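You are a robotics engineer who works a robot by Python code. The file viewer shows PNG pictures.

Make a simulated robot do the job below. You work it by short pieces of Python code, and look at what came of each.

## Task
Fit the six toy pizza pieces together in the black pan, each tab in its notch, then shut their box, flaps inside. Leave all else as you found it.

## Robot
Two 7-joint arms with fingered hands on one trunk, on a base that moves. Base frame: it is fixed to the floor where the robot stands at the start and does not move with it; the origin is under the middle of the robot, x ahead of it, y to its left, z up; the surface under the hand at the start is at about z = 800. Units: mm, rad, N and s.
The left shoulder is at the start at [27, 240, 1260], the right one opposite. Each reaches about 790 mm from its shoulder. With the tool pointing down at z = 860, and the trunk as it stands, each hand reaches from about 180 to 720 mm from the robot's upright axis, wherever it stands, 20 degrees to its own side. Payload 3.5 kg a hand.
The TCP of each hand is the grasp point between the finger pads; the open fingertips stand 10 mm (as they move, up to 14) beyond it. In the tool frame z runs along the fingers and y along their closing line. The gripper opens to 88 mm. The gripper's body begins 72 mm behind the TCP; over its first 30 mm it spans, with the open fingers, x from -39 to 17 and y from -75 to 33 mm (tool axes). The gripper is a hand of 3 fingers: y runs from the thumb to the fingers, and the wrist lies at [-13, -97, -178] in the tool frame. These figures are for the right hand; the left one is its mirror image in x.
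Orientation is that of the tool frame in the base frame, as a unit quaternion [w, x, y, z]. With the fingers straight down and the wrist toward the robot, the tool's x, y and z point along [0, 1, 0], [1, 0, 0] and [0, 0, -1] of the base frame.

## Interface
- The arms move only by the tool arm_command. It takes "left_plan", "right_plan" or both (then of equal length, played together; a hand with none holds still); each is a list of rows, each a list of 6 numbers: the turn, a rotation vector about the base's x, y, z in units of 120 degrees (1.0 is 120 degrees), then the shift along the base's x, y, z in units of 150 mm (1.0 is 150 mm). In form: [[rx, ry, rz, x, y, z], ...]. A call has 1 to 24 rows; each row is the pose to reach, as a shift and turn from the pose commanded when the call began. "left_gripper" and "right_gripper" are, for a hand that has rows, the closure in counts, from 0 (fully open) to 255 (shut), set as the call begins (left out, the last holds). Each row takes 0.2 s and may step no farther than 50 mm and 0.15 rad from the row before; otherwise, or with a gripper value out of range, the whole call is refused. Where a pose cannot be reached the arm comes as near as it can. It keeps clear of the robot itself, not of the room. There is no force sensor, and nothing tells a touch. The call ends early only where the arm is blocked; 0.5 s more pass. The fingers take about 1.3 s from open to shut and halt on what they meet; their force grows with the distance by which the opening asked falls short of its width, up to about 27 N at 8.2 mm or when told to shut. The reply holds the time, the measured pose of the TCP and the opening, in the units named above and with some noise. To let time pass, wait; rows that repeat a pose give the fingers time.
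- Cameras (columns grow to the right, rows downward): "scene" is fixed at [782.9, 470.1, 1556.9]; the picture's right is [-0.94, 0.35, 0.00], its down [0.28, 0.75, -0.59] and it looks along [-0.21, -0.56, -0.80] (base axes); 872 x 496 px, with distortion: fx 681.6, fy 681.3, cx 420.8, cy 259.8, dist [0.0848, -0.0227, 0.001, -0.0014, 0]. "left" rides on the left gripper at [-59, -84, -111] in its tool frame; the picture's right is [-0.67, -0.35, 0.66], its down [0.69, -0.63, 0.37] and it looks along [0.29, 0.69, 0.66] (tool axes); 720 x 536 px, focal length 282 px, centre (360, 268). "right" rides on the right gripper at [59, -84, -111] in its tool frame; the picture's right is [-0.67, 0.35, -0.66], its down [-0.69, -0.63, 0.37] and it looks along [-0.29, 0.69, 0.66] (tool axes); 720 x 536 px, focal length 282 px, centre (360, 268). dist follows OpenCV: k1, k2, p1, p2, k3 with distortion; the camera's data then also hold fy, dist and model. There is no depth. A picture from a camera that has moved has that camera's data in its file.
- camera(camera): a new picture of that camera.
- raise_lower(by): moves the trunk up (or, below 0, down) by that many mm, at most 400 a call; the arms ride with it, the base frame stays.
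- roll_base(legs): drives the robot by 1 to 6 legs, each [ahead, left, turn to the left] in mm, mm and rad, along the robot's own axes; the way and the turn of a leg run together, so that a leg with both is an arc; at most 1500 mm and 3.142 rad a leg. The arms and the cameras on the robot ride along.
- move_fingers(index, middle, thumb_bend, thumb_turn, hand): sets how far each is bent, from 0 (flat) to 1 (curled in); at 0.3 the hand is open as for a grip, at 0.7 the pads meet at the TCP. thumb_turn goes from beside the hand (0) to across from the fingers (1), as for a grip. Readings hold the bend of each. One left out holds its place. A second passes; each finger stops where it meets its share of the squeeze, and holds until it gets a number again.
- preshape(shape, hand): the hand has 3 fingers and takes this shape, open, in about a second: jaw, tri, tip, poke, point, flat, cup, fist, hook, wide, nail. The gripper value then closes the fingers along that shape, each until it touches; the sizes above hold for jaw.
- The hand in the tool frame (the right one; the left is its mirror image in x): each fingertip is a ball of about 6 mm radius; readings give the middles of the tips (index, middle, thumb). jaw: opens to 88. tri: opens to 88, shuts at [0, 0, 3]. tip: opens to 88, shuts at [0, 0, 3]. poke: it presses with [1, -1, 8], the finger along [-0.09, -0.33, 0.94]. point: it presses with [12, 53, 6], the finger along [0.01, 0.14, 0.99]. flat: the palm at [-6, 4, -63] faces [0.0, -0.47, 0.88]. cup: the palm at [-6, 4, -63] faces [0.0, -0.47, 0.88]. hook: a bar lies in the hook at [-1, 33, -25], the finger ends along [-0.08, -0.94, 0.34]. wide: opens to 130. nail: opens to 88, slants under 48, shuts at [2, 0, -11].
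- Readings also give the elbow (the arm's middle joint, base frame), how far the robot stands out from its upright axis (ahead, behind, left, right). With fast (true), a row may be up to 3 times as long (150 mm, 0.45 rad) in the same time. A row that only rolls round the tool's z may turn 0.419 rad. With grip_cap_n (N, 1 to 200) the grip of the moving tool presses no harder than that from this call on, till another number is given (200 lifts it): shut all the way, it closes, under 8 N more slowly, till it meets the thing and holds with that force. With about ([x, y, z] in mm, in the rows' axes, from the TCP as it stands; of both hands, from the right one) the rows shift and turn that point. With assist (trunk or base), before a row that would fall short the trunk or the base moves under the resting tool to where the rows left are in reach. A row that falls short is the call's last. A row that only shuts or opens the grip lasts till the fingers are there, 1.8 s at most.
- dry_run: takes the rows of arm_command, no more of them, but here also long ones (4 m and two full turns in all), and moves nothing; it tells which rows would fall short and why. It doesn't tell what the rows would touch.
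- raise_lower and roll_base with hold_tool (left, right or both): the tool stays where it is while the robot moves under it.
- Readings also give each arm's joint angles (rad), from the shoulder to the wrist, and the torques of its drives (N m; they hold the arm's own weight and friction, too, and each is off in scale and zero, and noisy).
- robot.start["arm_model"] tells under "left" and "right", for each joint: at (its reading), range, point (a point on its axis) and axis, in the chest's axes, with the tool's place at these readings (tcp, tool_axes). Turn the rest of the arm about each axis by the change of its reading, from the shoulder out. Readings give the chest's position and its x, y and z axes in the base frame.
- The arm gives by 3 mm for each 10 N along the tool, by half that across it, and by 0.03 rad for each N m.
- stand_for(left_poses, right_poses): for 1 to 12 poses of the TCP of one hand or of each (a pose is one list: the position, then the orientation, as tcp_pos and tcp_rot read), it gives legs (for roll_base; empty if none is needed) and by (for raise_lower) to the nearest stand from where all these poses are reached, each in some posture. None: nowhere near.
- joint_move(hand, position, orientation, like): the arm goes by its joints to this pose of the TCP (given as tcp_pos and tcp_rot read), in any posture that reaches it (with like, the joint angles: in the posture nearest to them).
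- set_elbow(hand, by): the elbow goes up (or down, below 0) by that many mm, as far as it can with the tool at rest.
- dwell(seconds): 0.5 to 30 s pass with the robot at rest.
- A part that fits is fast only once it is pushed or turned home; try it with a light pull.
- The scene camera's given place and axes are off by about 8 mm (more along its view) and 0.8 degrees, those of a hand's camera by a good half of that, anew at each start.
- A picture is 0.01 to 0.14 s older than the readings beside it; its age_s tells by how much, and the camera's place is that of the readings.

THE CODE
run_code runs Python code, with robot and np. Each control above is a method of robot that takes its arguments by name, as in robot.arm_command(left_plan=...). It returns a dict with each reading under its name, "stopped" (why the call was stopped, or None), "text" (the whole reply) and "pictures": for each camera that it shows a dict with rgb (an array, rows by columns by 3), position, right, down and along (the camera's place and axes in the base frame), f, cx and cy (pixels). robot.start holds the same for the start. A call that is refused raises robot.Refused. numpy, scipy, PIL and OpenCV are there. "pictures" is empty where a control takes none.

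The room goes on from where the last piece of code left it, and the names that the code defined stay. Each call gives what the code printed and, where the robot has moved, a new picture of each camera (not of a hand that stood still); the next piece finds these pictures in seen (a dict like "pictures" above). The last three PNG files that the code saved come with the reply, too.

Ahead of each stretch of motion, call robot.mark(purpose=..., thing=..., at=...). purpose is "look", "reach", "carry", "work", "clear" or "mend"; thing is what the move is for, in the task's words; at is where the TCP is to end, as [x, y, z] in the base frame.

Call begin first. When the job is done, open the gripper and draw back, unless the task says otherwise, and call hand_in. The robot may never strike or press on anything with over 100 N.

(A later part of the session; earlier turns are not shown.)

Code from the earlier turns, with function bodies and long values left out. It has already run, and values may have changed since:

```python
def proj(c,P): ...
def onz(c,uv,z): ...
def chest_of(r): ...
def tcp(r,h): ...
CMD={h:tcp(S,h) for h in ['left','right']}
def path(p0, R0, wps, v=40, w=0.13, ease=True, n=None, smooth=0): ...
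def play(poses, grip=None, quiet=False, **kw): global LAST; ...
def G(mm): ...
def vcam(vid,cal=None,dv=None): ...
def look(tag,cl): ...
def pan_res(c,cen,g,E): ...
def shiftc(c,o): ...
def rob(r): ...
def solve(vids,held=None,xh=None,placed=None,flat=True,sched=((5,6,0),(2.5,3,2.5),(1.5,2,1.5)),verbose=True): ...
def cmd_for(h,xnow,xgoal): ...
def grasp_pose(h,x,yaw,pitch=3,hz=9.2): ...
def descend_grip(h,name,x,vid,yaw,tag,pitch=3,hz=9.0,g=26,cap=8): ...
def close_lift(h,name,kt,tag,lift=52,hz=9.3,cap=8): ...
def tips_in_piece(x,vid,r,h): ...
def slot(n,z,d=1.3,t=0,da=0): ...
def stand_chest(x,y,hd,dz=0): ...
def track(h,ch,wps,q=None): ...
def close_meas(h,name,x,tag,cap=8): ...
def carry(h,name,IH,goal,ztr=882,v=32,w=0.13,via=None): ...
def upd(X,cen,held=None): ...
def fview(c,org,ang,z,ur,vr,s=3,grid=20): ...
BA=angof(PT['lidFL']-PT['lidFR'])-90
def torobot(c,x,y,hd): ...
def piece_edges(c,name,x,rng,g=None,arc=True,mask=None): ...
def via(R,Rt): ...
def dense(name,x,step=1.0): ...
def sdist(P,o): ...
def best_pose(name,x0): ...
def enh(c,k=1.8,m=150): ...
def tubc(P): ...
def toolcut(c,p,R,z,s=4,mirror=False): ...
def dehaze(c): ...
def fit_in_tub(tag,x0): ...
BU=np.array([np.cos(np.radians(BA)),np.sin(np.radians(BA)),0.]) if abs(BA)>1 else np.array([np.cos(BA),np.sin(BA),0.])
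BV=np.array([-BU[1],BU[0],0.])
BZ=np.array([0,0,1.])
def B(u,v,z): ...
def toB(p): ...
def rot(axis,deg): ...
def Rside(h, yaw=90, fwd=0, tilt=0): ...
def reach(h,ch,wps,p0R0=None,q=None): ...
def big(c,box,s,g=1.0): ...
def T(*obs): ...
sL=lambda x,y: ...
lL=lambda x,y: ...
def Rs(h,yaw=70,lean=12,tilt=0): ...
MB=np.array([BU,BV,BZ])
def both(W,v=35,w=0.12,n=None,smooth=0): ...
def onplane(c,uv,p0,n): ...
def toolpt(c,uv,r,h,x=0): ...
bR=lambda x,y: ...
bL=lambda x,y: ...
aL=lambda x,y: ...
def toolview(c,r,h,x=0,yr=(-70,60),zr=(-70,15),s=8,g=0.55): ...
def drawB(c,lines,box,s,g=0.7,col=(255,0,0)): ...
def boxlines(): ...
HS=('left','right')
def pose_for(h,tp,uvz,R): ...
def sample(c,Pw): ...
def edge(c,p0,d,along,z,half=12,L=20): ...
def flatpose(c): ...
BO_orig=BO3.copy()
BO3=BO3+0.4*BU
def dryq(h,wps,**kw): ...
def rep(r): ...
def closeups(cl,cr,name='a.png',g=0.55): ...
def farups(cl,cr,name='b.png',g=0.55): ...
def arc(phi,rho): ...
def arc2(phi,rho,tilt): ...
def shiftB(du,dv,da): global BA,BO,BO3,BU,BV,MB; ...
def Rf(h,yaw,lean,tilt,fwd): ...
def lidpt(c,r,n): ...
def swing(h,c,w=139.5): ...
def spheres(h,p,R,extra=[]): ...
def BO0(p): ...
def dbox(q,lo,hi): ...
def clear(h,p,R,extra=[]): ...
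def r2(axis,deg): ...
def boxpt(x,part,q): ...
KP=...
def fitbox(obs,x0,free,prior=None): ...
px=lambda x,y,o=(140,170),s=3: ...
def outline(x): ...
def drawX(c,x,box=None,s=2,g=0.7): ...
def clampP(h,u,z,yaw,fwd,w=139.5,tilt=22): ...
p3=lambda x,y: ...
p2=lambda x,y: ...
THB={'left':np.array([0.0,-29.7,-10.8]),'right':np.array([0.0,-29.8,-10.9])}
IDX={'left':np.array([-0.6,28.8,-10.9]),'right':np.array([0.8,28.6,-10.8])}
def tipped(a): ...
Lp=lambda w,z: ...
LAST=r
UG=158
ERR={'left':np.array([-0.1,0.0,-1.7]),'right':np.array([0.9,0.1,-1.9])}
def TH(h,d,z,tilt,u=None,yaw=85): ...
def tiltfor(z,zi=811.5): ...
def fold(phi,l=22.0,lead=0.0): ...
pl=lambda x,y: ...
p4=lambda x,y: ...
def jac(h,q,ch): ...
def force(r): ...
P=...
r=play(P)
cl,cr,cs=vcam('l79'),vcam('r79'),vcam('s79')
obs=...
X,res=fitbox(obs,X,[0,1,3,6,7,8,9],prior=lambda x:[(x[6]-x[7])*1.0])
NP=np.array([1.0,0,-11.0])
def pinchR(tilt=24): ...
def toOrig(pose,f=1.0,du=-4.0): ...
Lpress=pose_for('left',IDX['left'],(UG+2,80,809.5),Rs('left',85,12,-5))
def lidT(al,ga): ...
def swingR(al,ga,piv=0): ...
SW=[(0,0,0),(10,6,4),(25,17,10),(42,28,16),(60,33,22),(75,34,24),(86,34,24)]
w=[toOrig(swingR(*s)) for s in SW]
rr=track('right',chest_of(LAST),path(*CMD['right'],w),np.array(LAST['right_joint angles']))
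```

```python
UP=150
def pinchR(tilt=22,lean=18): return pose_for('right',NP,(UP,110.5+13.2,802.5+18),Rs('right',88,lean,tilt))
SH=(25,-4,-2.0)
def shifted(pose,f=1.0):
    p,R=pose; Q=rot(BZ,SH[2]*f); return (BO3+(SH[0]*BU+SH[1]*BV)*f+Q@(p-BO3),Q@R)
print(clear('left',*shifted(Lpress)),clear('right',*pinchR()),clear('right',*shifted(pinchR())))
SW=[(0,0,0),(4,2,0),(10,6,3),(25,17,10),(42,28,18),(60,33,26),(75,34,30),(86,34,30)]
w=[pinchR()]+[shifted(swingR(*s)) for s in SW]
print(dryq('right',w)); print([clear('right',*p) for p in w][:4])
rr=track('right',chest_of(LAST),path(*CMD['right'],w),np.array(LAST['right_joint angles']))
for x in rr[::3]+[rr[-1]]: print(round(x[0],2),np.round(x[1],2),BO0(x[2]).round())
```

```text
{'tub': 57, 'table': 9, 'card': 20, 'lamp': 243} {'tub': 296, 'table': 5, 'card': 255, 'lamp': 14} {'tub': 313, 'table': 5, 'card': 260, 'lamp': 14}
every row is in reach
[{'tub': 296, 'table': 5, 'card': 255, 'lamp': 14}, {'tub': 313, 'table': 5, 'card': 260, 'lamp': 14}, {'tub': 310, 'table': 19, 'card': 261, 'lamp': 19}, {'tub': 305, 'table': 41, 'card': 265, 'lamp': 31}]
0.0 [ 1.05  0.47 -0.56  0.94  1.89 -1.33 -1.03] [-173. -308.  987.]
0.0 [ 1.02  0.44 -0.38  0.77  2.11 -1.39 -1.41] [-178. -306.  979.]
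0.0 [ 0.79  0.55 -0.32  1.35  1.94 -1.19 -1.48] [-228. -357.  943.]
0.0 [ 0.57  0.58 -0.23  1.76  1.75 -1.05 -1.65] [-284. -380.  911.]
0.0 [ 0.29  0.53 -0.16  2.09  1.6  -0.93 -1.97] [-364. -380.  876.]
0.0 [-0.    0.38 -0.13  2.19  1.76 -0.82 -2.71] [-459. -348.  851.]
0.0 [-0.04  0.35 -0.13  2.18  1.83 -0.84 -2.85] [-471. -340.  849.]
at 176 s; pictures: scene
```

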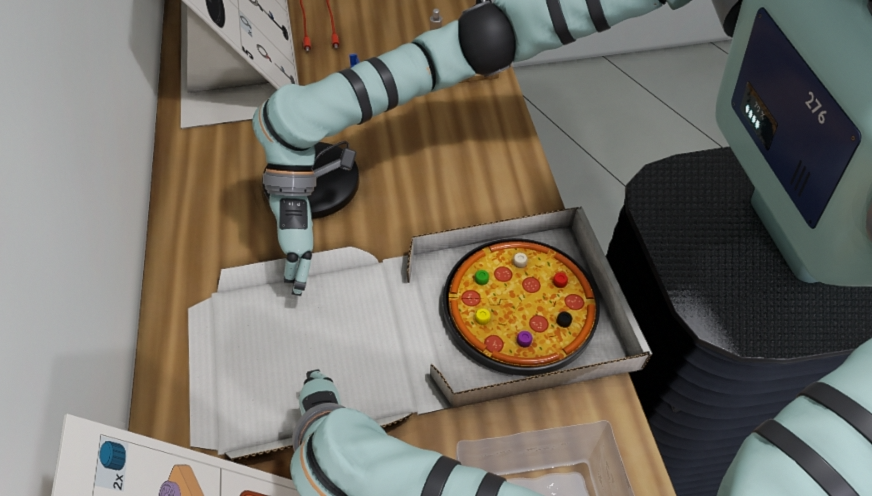

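```python
ERR={'left':np.array([-0.3,0.6,-1.7]),'right':np.array([1.8,-0.8,-2.2])}
Lpress=pose_for('left',IDX['left'],(UG-3,80,809.3),Rs('left',85,12,-5))
Lhov=pose_for('left',IDX['left'],(UG-3,80,815),Rs('left',85,12,-2))
robot.mark(purpose='reach',thing='box: pinch the right side flap',at=pinchR()[0].round().tolist())
r=play(both({'left':[Lhov],'right':[pinchR()]},n=4),grip={'right':G(36)})
r=play({'right':[pinchR()]},grip={'right':255},grip_cap_n=15)
print(r['right_opening'],r['right_fingertips'])
cs=look('80',['left','right','scene']); cl,cr,cs=vcam('l80'),vcam('r80'),vcam('s80')
big(cr,(270,200,450,400),5,0.55).save('a.png'); farups(cl,cr)
```

```text
t 176.9 stopped None
left [783.2 133.4 806.4] err [-0.49  1.58 -0.75] [-0.2  -0.01  0.17] open 46.7 tips [[0.1, 28.3, -11.3], [8.1, -2.2, -39.8], [0.3, -29.4, -10.5]] q [1.176, 0.724, -1.058, 1.192, 1.894, -1.028, -0.717] tq [9.99, 8.81, 7.2, 1.83, 0.19, 0.12, -0.03] elbow [553.1, 417.4, 1036.6]
right [750.  -93.4 812.7] err [ 1.31  0.02 -0.61] [ 0.17 -0.1   0.15] open 35.9 tips [[1.0, 23.2, -10.6], [-7.3, -3.3, -39.8], [-0.2, -24.6, -12.3]] q [0.972, 0.452, -0.398, 0.873, 2.114, -1.422, -1.335] tq [13.59, 6.97, 1.84, 3.42, 0.32, 0.22, 0.16] elbow [406.3, -240.2, 967.5]
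t 179.4 stopped None
right [748.9 -93.3 812. ] err [ 0.21  0.12 -1.31] [ 0.3  -0.09  0.06] open 0.0 tips [[3.6, 3.7, -9.4], [-7.1, -2.6, -45.0], [3.1, -10.2, -11.9]] q [0.974, 0.452, -0.398, 0.871, 2.115, -1.421, -1.332] tq [12.31, 7.86, 1.61, 2.51, -0.14, -0.21, 0.1] elbow [403.9, -239.3, 968.3]
0.0 [[3.6, 3.7, -9.4], [-7.1, -2.6, -45.0], [3.1, -10.2, -11.9]]
at 179 s; pictures: scene, right, left, a.png, b.png
```

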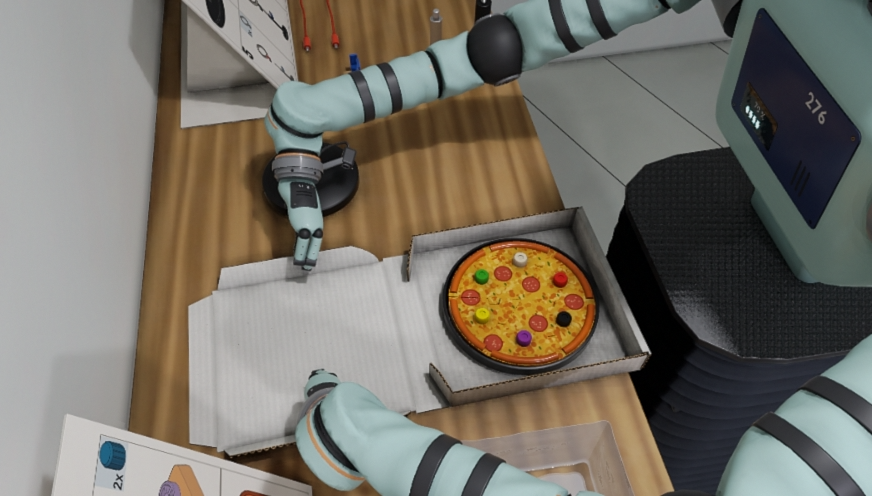

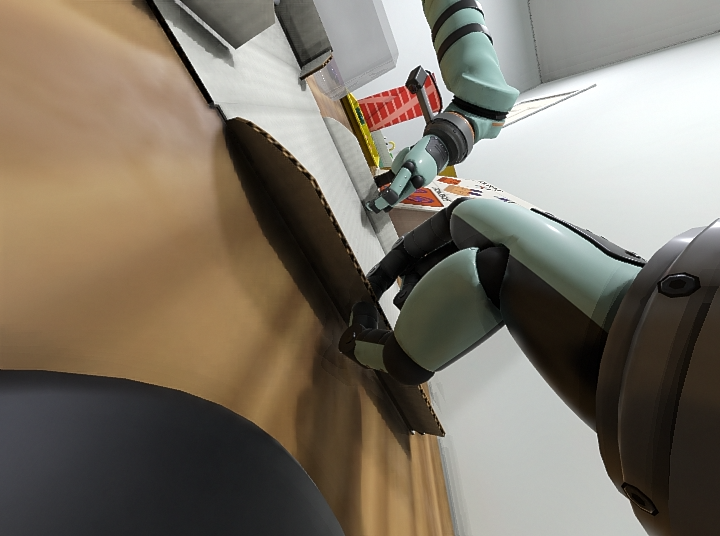

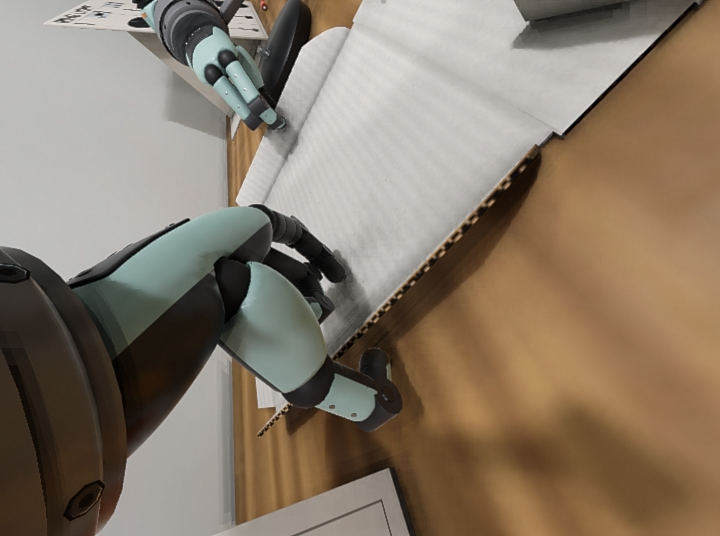

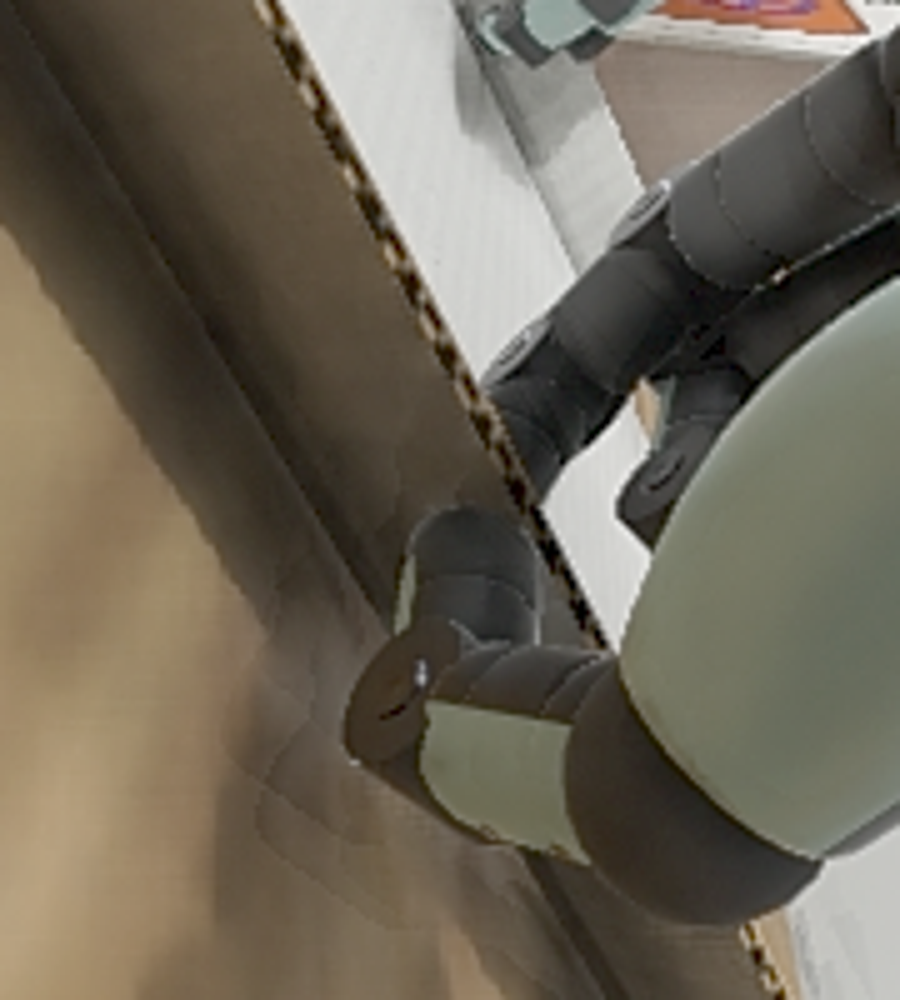

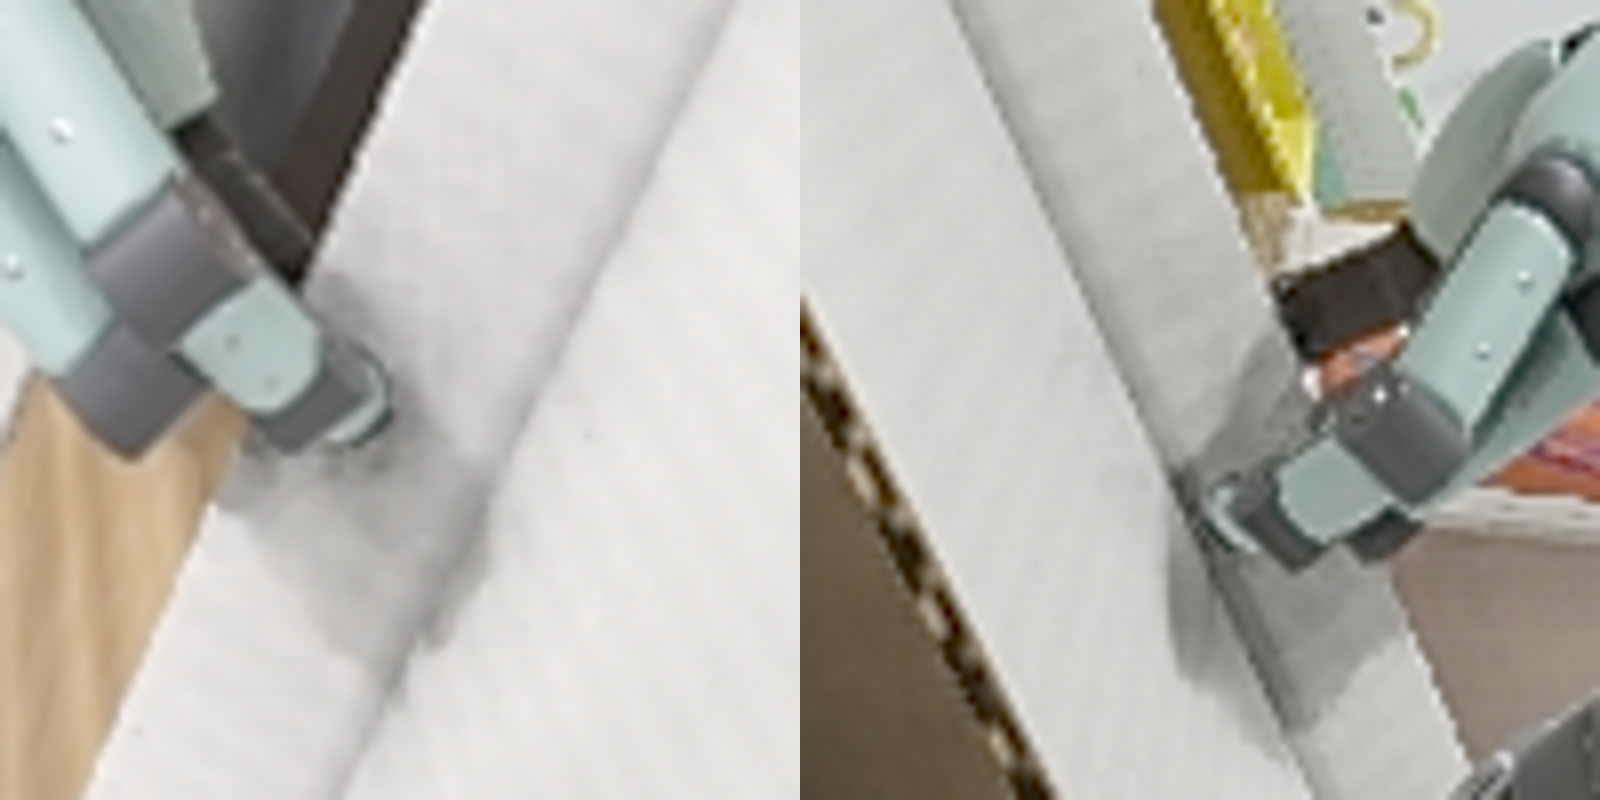

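```python
G0=CMD['right']
ERR['left']=np.array([-0.4,1.2,-1.0])
Lpress=pose_for('left',IDX['left'],(UG-3,80,809.0),Rs('left',85,12,-5))
fs=(0,0,0.2,0.6,0.9,1.0,1.0)
P={'left':[Lpress]+[shifted(Lpress,f) for f in fs[1:-1]]+[(shifted(Lpress)[0]+np.array([0,0,14.]),shifted(Lpress)[1])],'right':[shifted(G0,f) for f in fs]}
robot.mark(purpose='mend',thing='box: slide it back from the table edge',at=P['right'][-1][0].round().tolist())
r=play(P); rep(r)
cs=look('81',['left','right','scene']); cl,cr,cs=vcam('l81'),vcam('r81'),vcam('s81')
big(cs,(150,190,660,480),3).save('a.png')
```

```text
t 181.3 stopped None
left [810.8 119.2 814. ] err [ 0.22  0.9  -1.96] [ 0.01 -0.09  0.14] open 47.7 tips [[0.6, 30.2, -10.4], [8.1, -2.2, -39.8], [0.3, -29.4, -10.5]] q [1.265, 0.607, -1.049, 0.97, 1.936, -1.129, -0.787] tq [10.2, 8.35, 6.39, 1.72, 0.14, 0.19, 0.03] elbow [562.1, 378.2, 1046.1]
right [ 769.2 -105.8  813.5] err [ 1.26 -0.33  0.19] [ 0.11  0.06 -0.08] open 0.0 tips [[4.0, 2.7, -10.4], [-6.7, -2.5, -49.5], [3.4, -7.8, -12.1]] q [1.051, 0.426, -0.375, 0.703, 2.119, -1.429, -1.396] tq [12.68, 8.71, 1.1, 3.09, -0.17, 0.09, 0.03] elbow [423.2, -230.2, 984.9]
left thumb [179.7 128.5 827.1] index [183.4  70.3 822. ] err [ 0.1  0.9 -2. ] elbow [ -98.  322. 1046.]
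right thumb [ 172.5 -160.2  812.4] index [ 168.9 -105.7  833. ] err [ 1.3 -0.1  0.2] elbow [-151. -300.  985.]
at 181 s; pictures: scene, right, left, a.png
```

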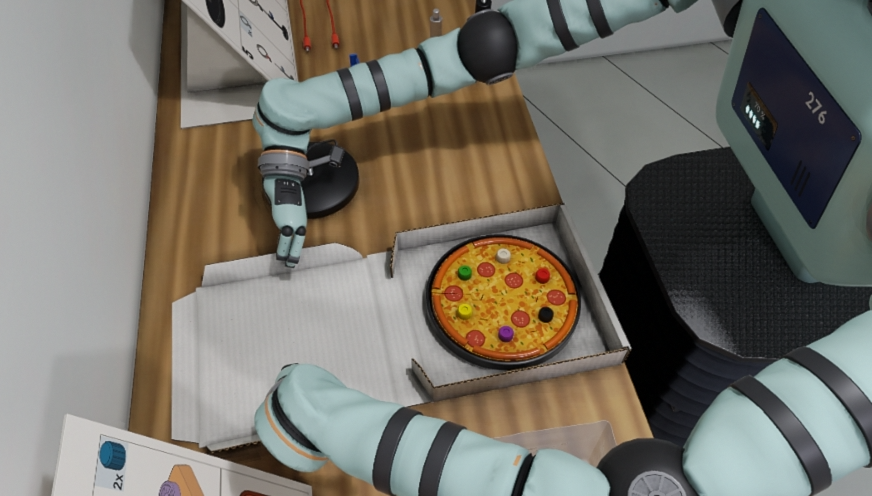

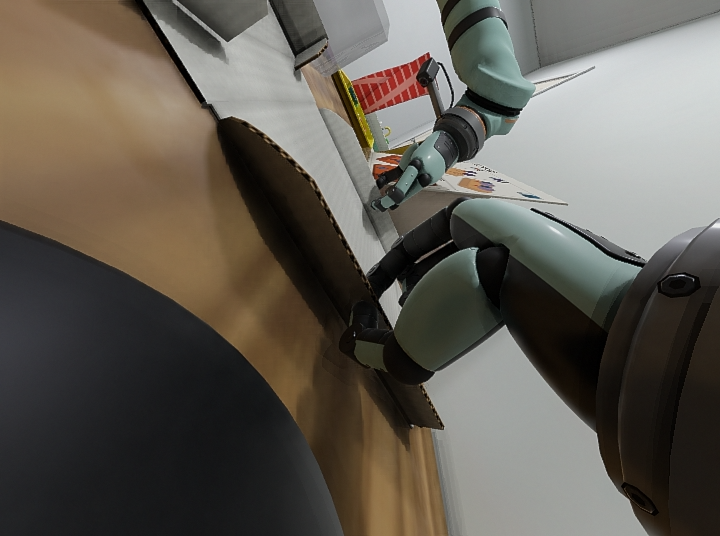

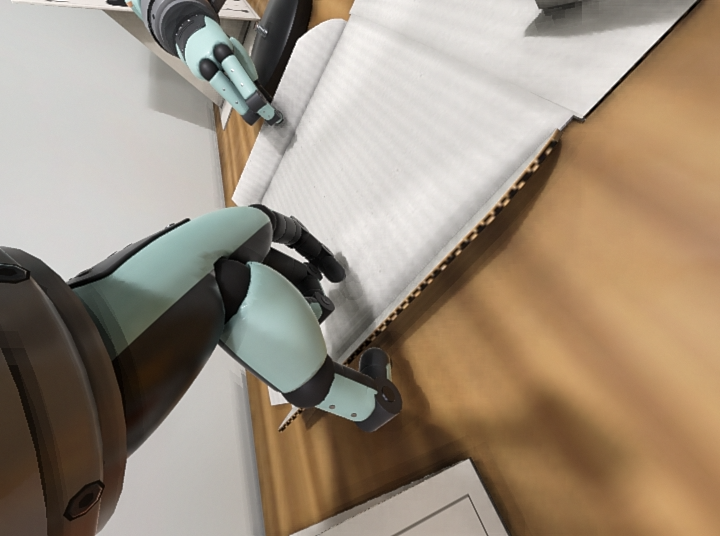

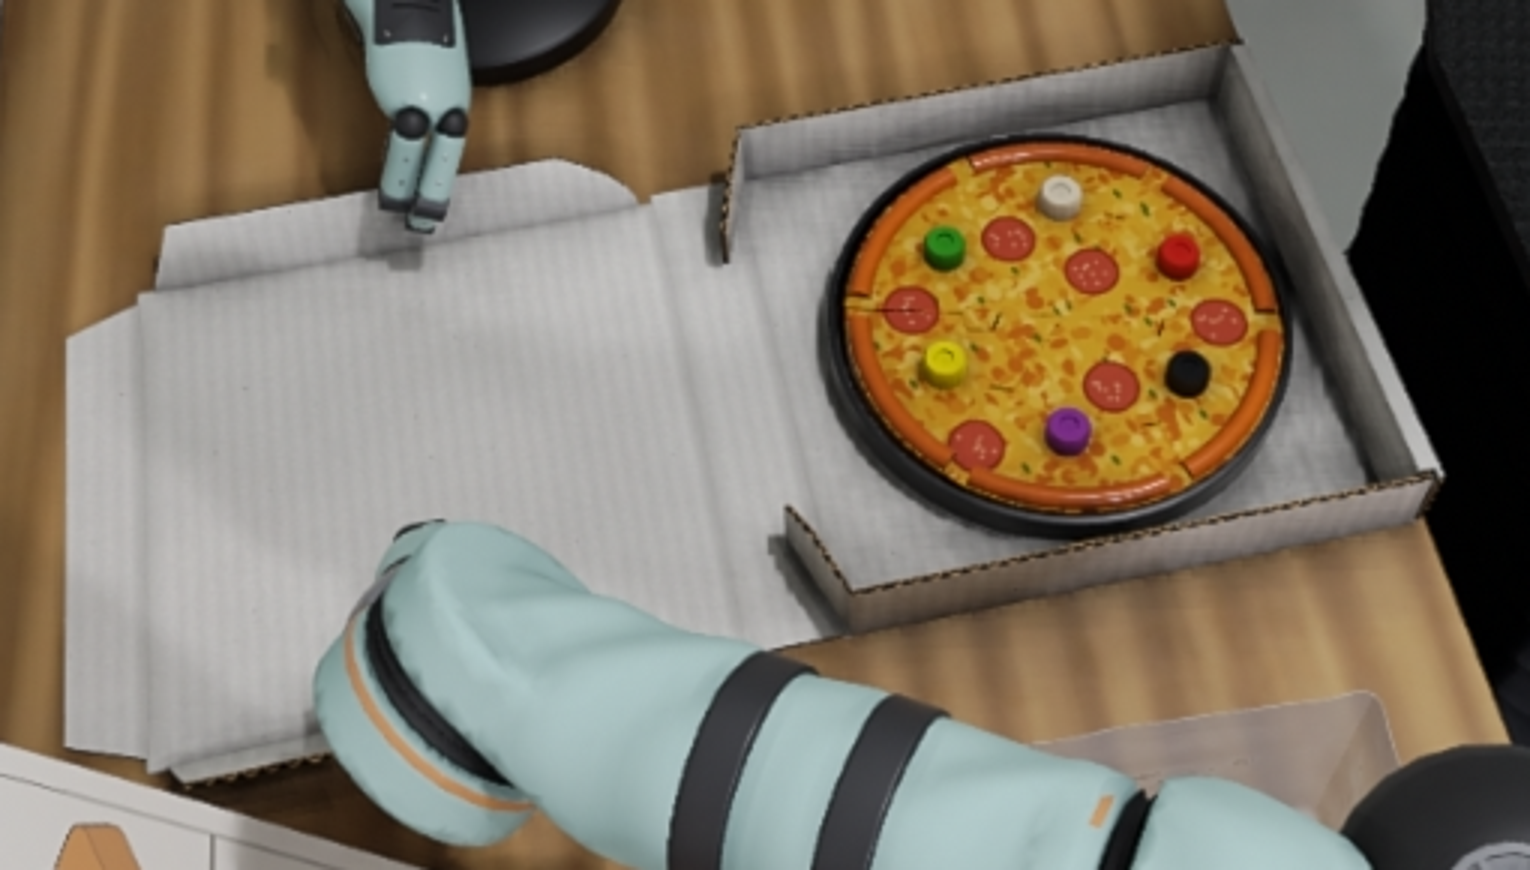

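```python
p5=lambda x,y:px(x,y,(150,190),3)
obs=[(cs,k,p5(*xy)) for k,xy in dict(fR=(67,339),fL=(65,746),dR=(138,295),dL=(149,772),sfR=(166,227),snR=(556,158),sfL=(184,785),wR=(651,198),trR=(740,129),trL=(853,591),tfR=(1232,42),tfL=(1434,476)).items()]
X,res=fitbox(obs,X,[0,1,3,6,7,8,9],prior=lambda x:[(x[6]-x[7])*1.0]); print(res.round(1))
shiftB(X[0],X[1],X[3]); X[[0,1,3]]=0
print(BA,BO0(BO3).round(1),'table edge',[toB(onz(cs,uv,801)).round(0) for uv in (p5(1228,10),p5(1490,690))])
PK=toB(onz(cs,p5(1068,423),830)); print('purple',PK.round(1))
print('pinch',toB(tcp(LAST,'right')[0]+tcp(LAST,'right')[1]@np.array([3.7,-2.6,-11.2])).round(1))
NL=np.array([-2.0,0,-11.0])
RK=Rs('left',55,12,0)
def knobP(z): return pose_for('left',NL,(PK[0],PK[1],z),RK)
W_=[pose_for('left',THB['left'],(165,134,850),Rs('left',85,12,-3)),pose_for('left',NL,(20,85,885),Rs('left',70,12,0)),knobP(865),knobP(843)]
print(dryq('left',W_),clear('left',*knobP(834)))
w=path(*CMD['left'],W_)
rr=track('left',chest_of(LAST),w,np.array(LAST['left_joint angles']))
for x,ww in list(zip(rr,w))[::2]+[(rr[-1],w[-1])]: print(toB(ww[0]).round(),np.round(x[1],2),BO0(x[2]).round(),clear('left',*ww))
```

```text
{'du': 20.0, 'dv': -11.7, 'dz': 0.0, 'yaw': -0.2, 'tilt': 0.0, 'roll': 0.0, 'alpha': -0.1, 'gamma': 0.0, 'phiL': 50.2, 'phiR': 55.8, 'phiF': 0.0} rms 0.77
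[ 0.3 -0.3  0.2  0.8  0.2 -0.5 -0.4  0.5 -0.5 -0.2 -0.1  0.1 -0.5  0.1 -0.1 -0.9 -0.6  0.2 -0.3 -0.1  3.1 -0.1  0.9 -0.5 -0.1]
-8.24985232319349 [-18.2  -1.6   0. ] table edge [array([-254., -168.,  801.]), array([-237.,  189.,  801.])]
purple [-104.3   55.9  830. ]
pinch [ 147.9 -122.5  821.3]
every row is in reach {'tub': 74, 'table': 34, 'card': 277, 'lamp': 241}
[169. 106. 834.] [ 1.29  0.6  -1.03  0.94  1.97 -1.15 -0.78] [-147.  319. 1053.] {'tub': 62, 'table': 41, 'card': 31, 'lamp': 241}
[105.  96. 855.] [ 1.25  0.82 -1.12  1.47  1.72 -0.99 -0.3 ] [-169.  381. 1066.] {'tub': 42, 'table': 64, 'card': 92, 'lamp': 229}
[ 35.  87. 873.] [ 1.22  0.95 -1.16  1.87  1.41 -0.99  0.23] [-188.  415. 1078.] {'tub': 63, 'table': 82, 'card': 165, 'lamp': 232}
[-35.  72. 866.] [ 1.16  0.94 -1.18  2.15  1.13 -1.2   0.77] [-196.  419. 1061.] {'tub': 75, 'table': 76, 'card': 228, 'lamp': 234}
[-100.   57.  850.] [ 1.08  0.84 -1.24  2.34  0.97 -1.53  1.21] [-197.  399. 1025.] {'tub': 85, 'table': 60, 'card': 282, 'lamp': 245}
[-100.   57.  834.] [ 1.04  0.83 -1.26  2.31  0.91 -1.5   1.19] [-202.  399. 1015.] {'tub': 77, 'table': 43, 'card': 278, 'lamp': 242}
at 181 s; pictures: scene
```

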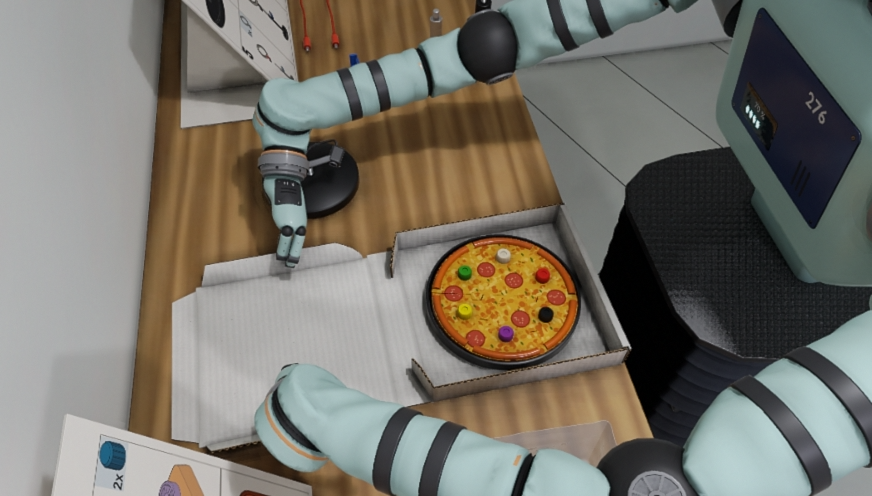

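```python
W_=[pose_for('left',THB['left'],(155,142,852),Rs('left',85,12,-3)),pose_for('left',NL,(20,85,885),Rs('left',70,12,0)),knobP(866),knobP(846)]
robot.mark(purpose='reach',thing='box: hold the tray down',at=W_[-1][0].round().tolist())
w=path(*CMD['left'],W_,v=42)
r=play({'left':w[:2]},quiet=True)
r=play({'left':w[2:]},grip={'left':G(2)})
p,R=tcp(r,'left'); tp=np.array(r['left_fingertips']); mid=(tp[0]+tp[2])/2; print('mid',mid,toB(p+R@mid).round(1),'elbow',BO0(np.array(r['left_elbow'])).round())
cs=look('82',['left','scene']); cl,cs=vcam('l82'),vcam('s82')
big(cl,(290,220,450,380),6,0.6).save('a.png')
print(proj(cl,B(PK[0],PK[1],830)))
```

```text
t 184.7 stopped None
left [543.1 104.  836.5] err [ 1.34  1.51 -0.16] [-0.03 -0.05  0.23] open 8.1 tips [[-3.4, 7.8, -9.6], [8.1, -2.2, -39.8], [-2.2, -13.2, -10.9]] q [1.038, 0.827, -1.241, 2.327, 0.922, -1.515, 1.194] tq [6.87, 6.08, 6.53, 2.35, -0.42, 0.06, -0.01] elbow [525.9, 461.1, 1014.4]
mid [ -2.8   -2.7  -10.25] [-104.6   58.3  845.9] elbow [-205.  400. 1014.]
[384.01 313.39]
at 185 s; pictures: scene, left, a.png
```

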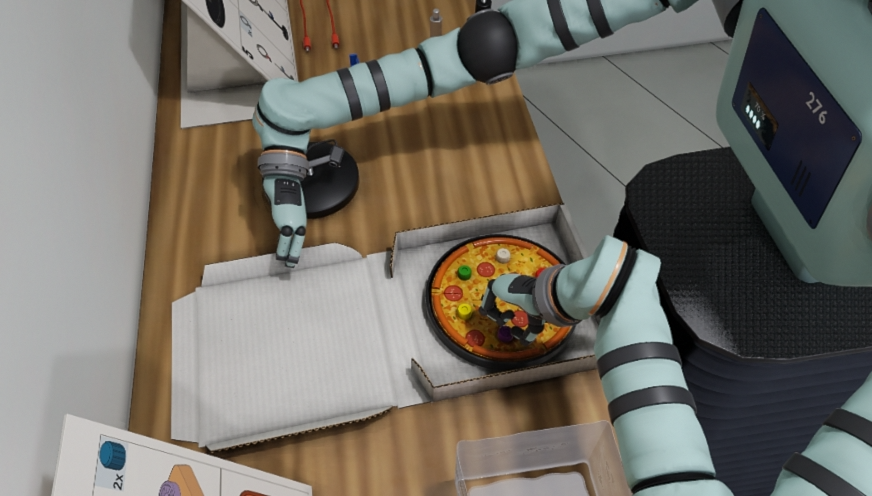

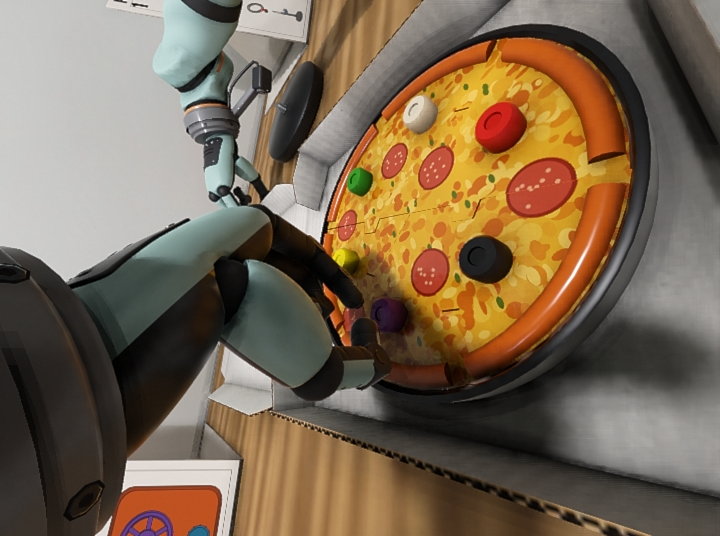

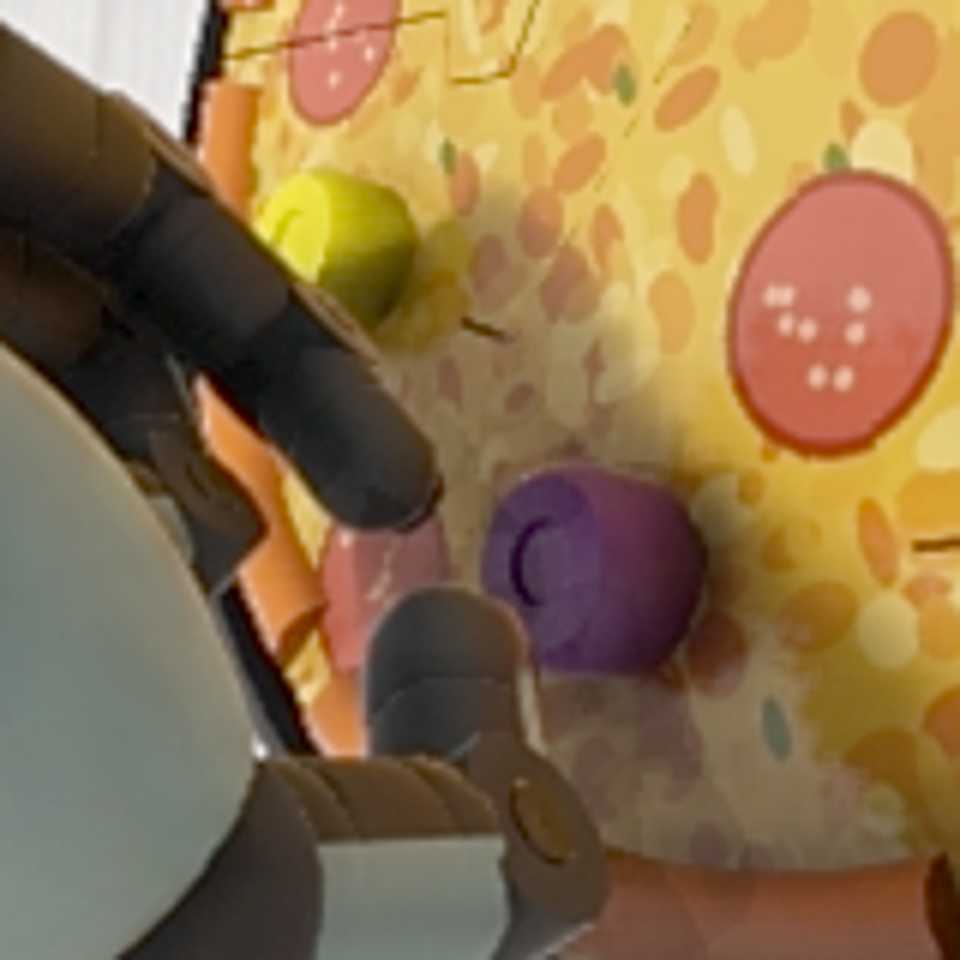

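```python
K2=T((cl,(290+541.5/6-.5,220+565.5/6-.5)),(vcam('s81'),p5(1068,423))); print(K2)
ERR['left']=tcp(LAST,'left')[0]-CMD['left'][0]
NL=np.array([-3.0,-2.4,-10.6]); PK=K2[0]
robot.mark(purpose='work',thing='box: hold the tray down',at=knobP(834)[0].round().tolist())
tq0=np.array(LAST['left_joint torques'])
r=play({'left':[knobP(z) for z in (845,843,840,837,834.5)]},grip={'left':255},grip_cap_n=10)
p,R=tcp(r,'left'); tp=np.array(r['left_fingertips']); mid=(tp[0]+tp[2])/2; print('mid',mid,toB(p+R@mid).round(1))
def dF(h,r,tq0):
    J=jac(h,np.array(r[h+'_joint angles']),chest_of(r)); return (MB@np.linalg.lstsq(J.T,np.array(r[h+'_joint torques'])-tq0,rcond=None)[0]).round(1)
print(dF('left',r,tq0))
cs=look('83',['left','scene']); cl,cs=vcam('l83'),vcam('s83')
big(cl,(290,220,450,380),6,0.6).save('a.png')
```

```text
(array([-103.7,   56.6,  832.3]), [[0.4, 0.7], [-0.1, -0.3]])
t 186.2 stopped None
left [543.1 101.9 827.1] err [0.55 0.82 2.19] [-0.14 -0.08  0.22] open 0.0 tips [[-3.1, 1.6, -11.0], [6.4, -2.7, -45.2], [-0.9, -5.8, -12.2]] q [1.019, 0.813, -1.251, 2.302, 0.885, -1.494, 1.18] tq [5.35, 5.72, 4.69, 2.11, 0.19, 0.16, 0.03] elbow [525.2, 460.3, 1006.3]
mid [ -2.   -2.1 -11.6] [-103.6   56.   838. ]
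[-1.5 -0.5 -4.3]
at 186 s; pictures: scene, left, a.png
```

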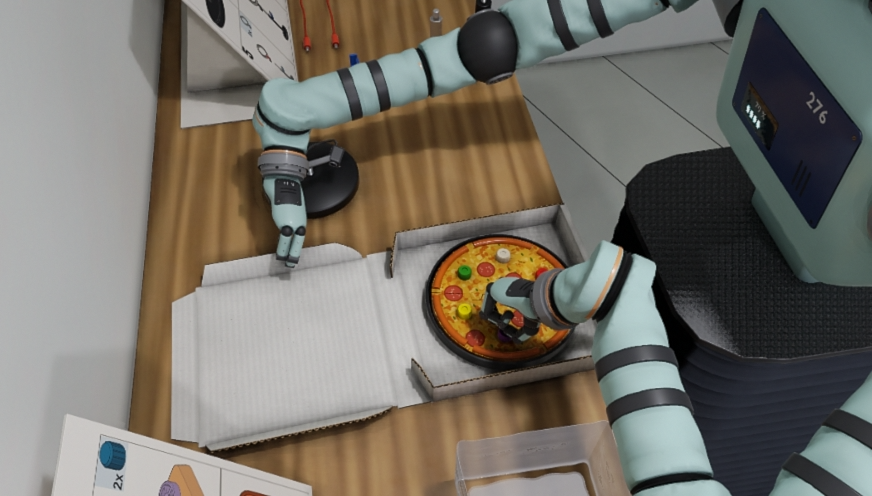

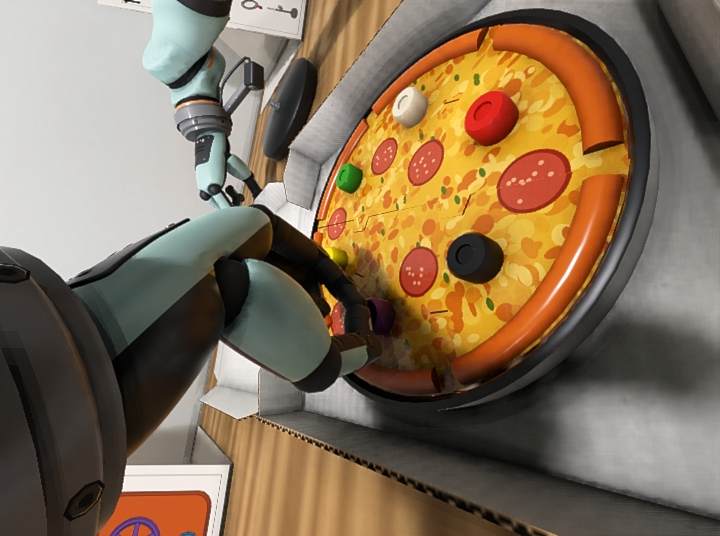

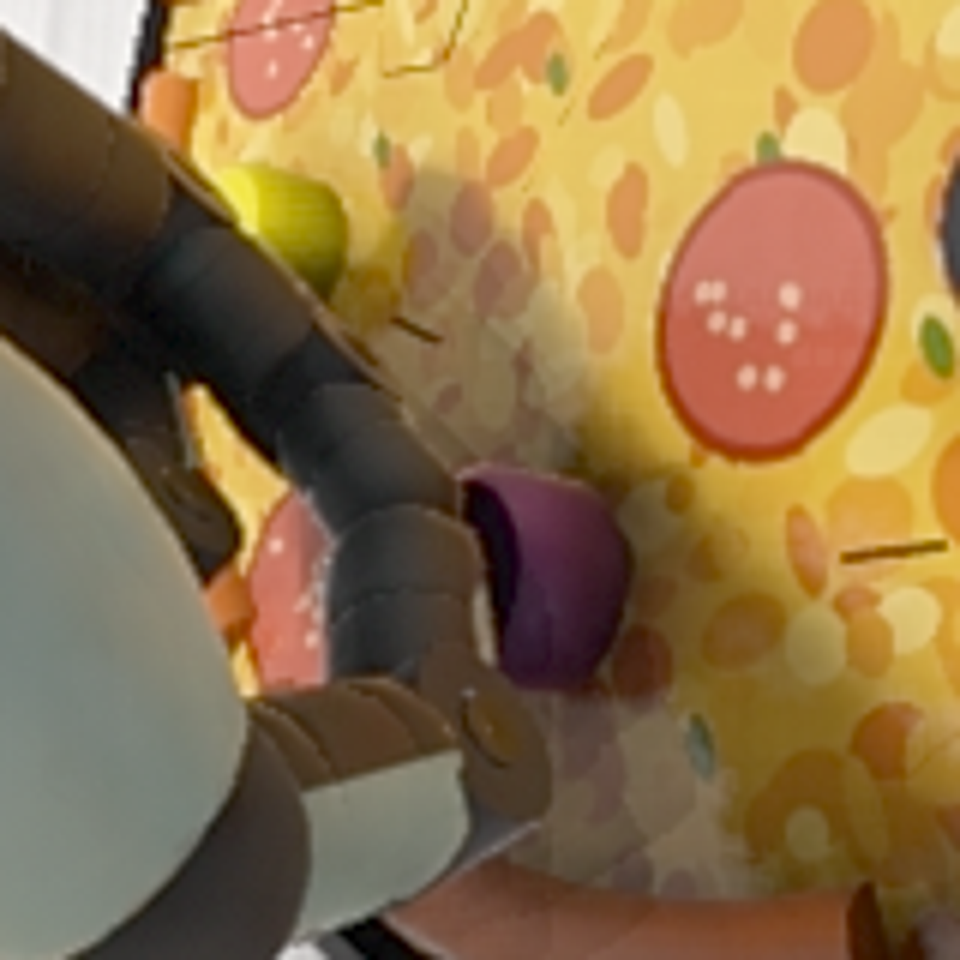

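```python
G0=CMD['right']; ERR['right']=tcp(LAST,'right')[0]-CMD['right'][0]; NP2=np.array([3.7,-2.6,-11.2]); print(ERR)
def swingR(al,ga,piv=0):
    p,R=G0; c=p+ERR['right']+R@NP2; f,Q=lidT(al,ga); R2=Q@R; R2=rot(R2[:,1],piv)@R2
    return (f(c)-R2@NP2-ERR['right'],R2)
SW=[(1.5,0.5,0),(5,2,1),(9,5,3),(13.5,8,6),(18,11,9),(23,14,12),(27.5,17,15),(31,19.5,17.5),(33,21,19)]
P={'right':[swingR(*s) for s in SW],'left':[knobP(833.2)]*len(SW)}
tqR=np.array(LAST['right_joint torques'])
robot.mark(purpose='work',thing='box: swing the lid up',at=P['right'][-1][0].round().tolist())
r=play(P); print(dF('left',r,tq0))
cs=look('84',['left','right','scene']); cl,cr,cs=vcam('l84'),vcam('r84'),vcam('s84')
X[6:8]=33,21
drawX(cs,X,(170,100,680,480),3).save('a.png'); drawX(cl,X,(100,0,500,536),2).save('b.png')
```

```text
{'left': array([ 1.34,  1.51, -0.16]), 'right': array([ 1.46, -0.43,  0.29])}
t 189.1 stopped None
right [709.  -97.  916.6] err [ 2.59 -0.91 -0.7 ] [ 0.14 -0.31 -0.07] open 0.0 tips [[3.6, 2.1, -11.0], [-6.7, -2.5, -49.5], [4.1, -9.9, -11.6]] q [0.67, 0.628, -0.283, 1.648, 1.871, -1.133, -1.532] tq [13.45, 7.55, 4.04, 4.49, 0.64, 1.05, 0.07] elbow [319.2, -298.2, 931.9]
left [542.9  99.8 828.3] err [ 0.35 -1.28  4.69] [-0.47 -0.15  0.07] open 0.0 tips [[-4.5, 1.6, -11.0], [6.7, -1.2, -48.7], [-0.9, -5.8, -12.2]] q [1.037, 0.82, -1.262, 2.306, 0.887, -1.485, 1.19] tq [3.37, 7.41, 1.41, 0.55, 0.84, -0.33, -0.06] elbow [527.7, 460.6, 1008.9]
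[ -1.7   3.1 -11.1]
at 189 s; pictures: scene, right, a.png, b.png
```

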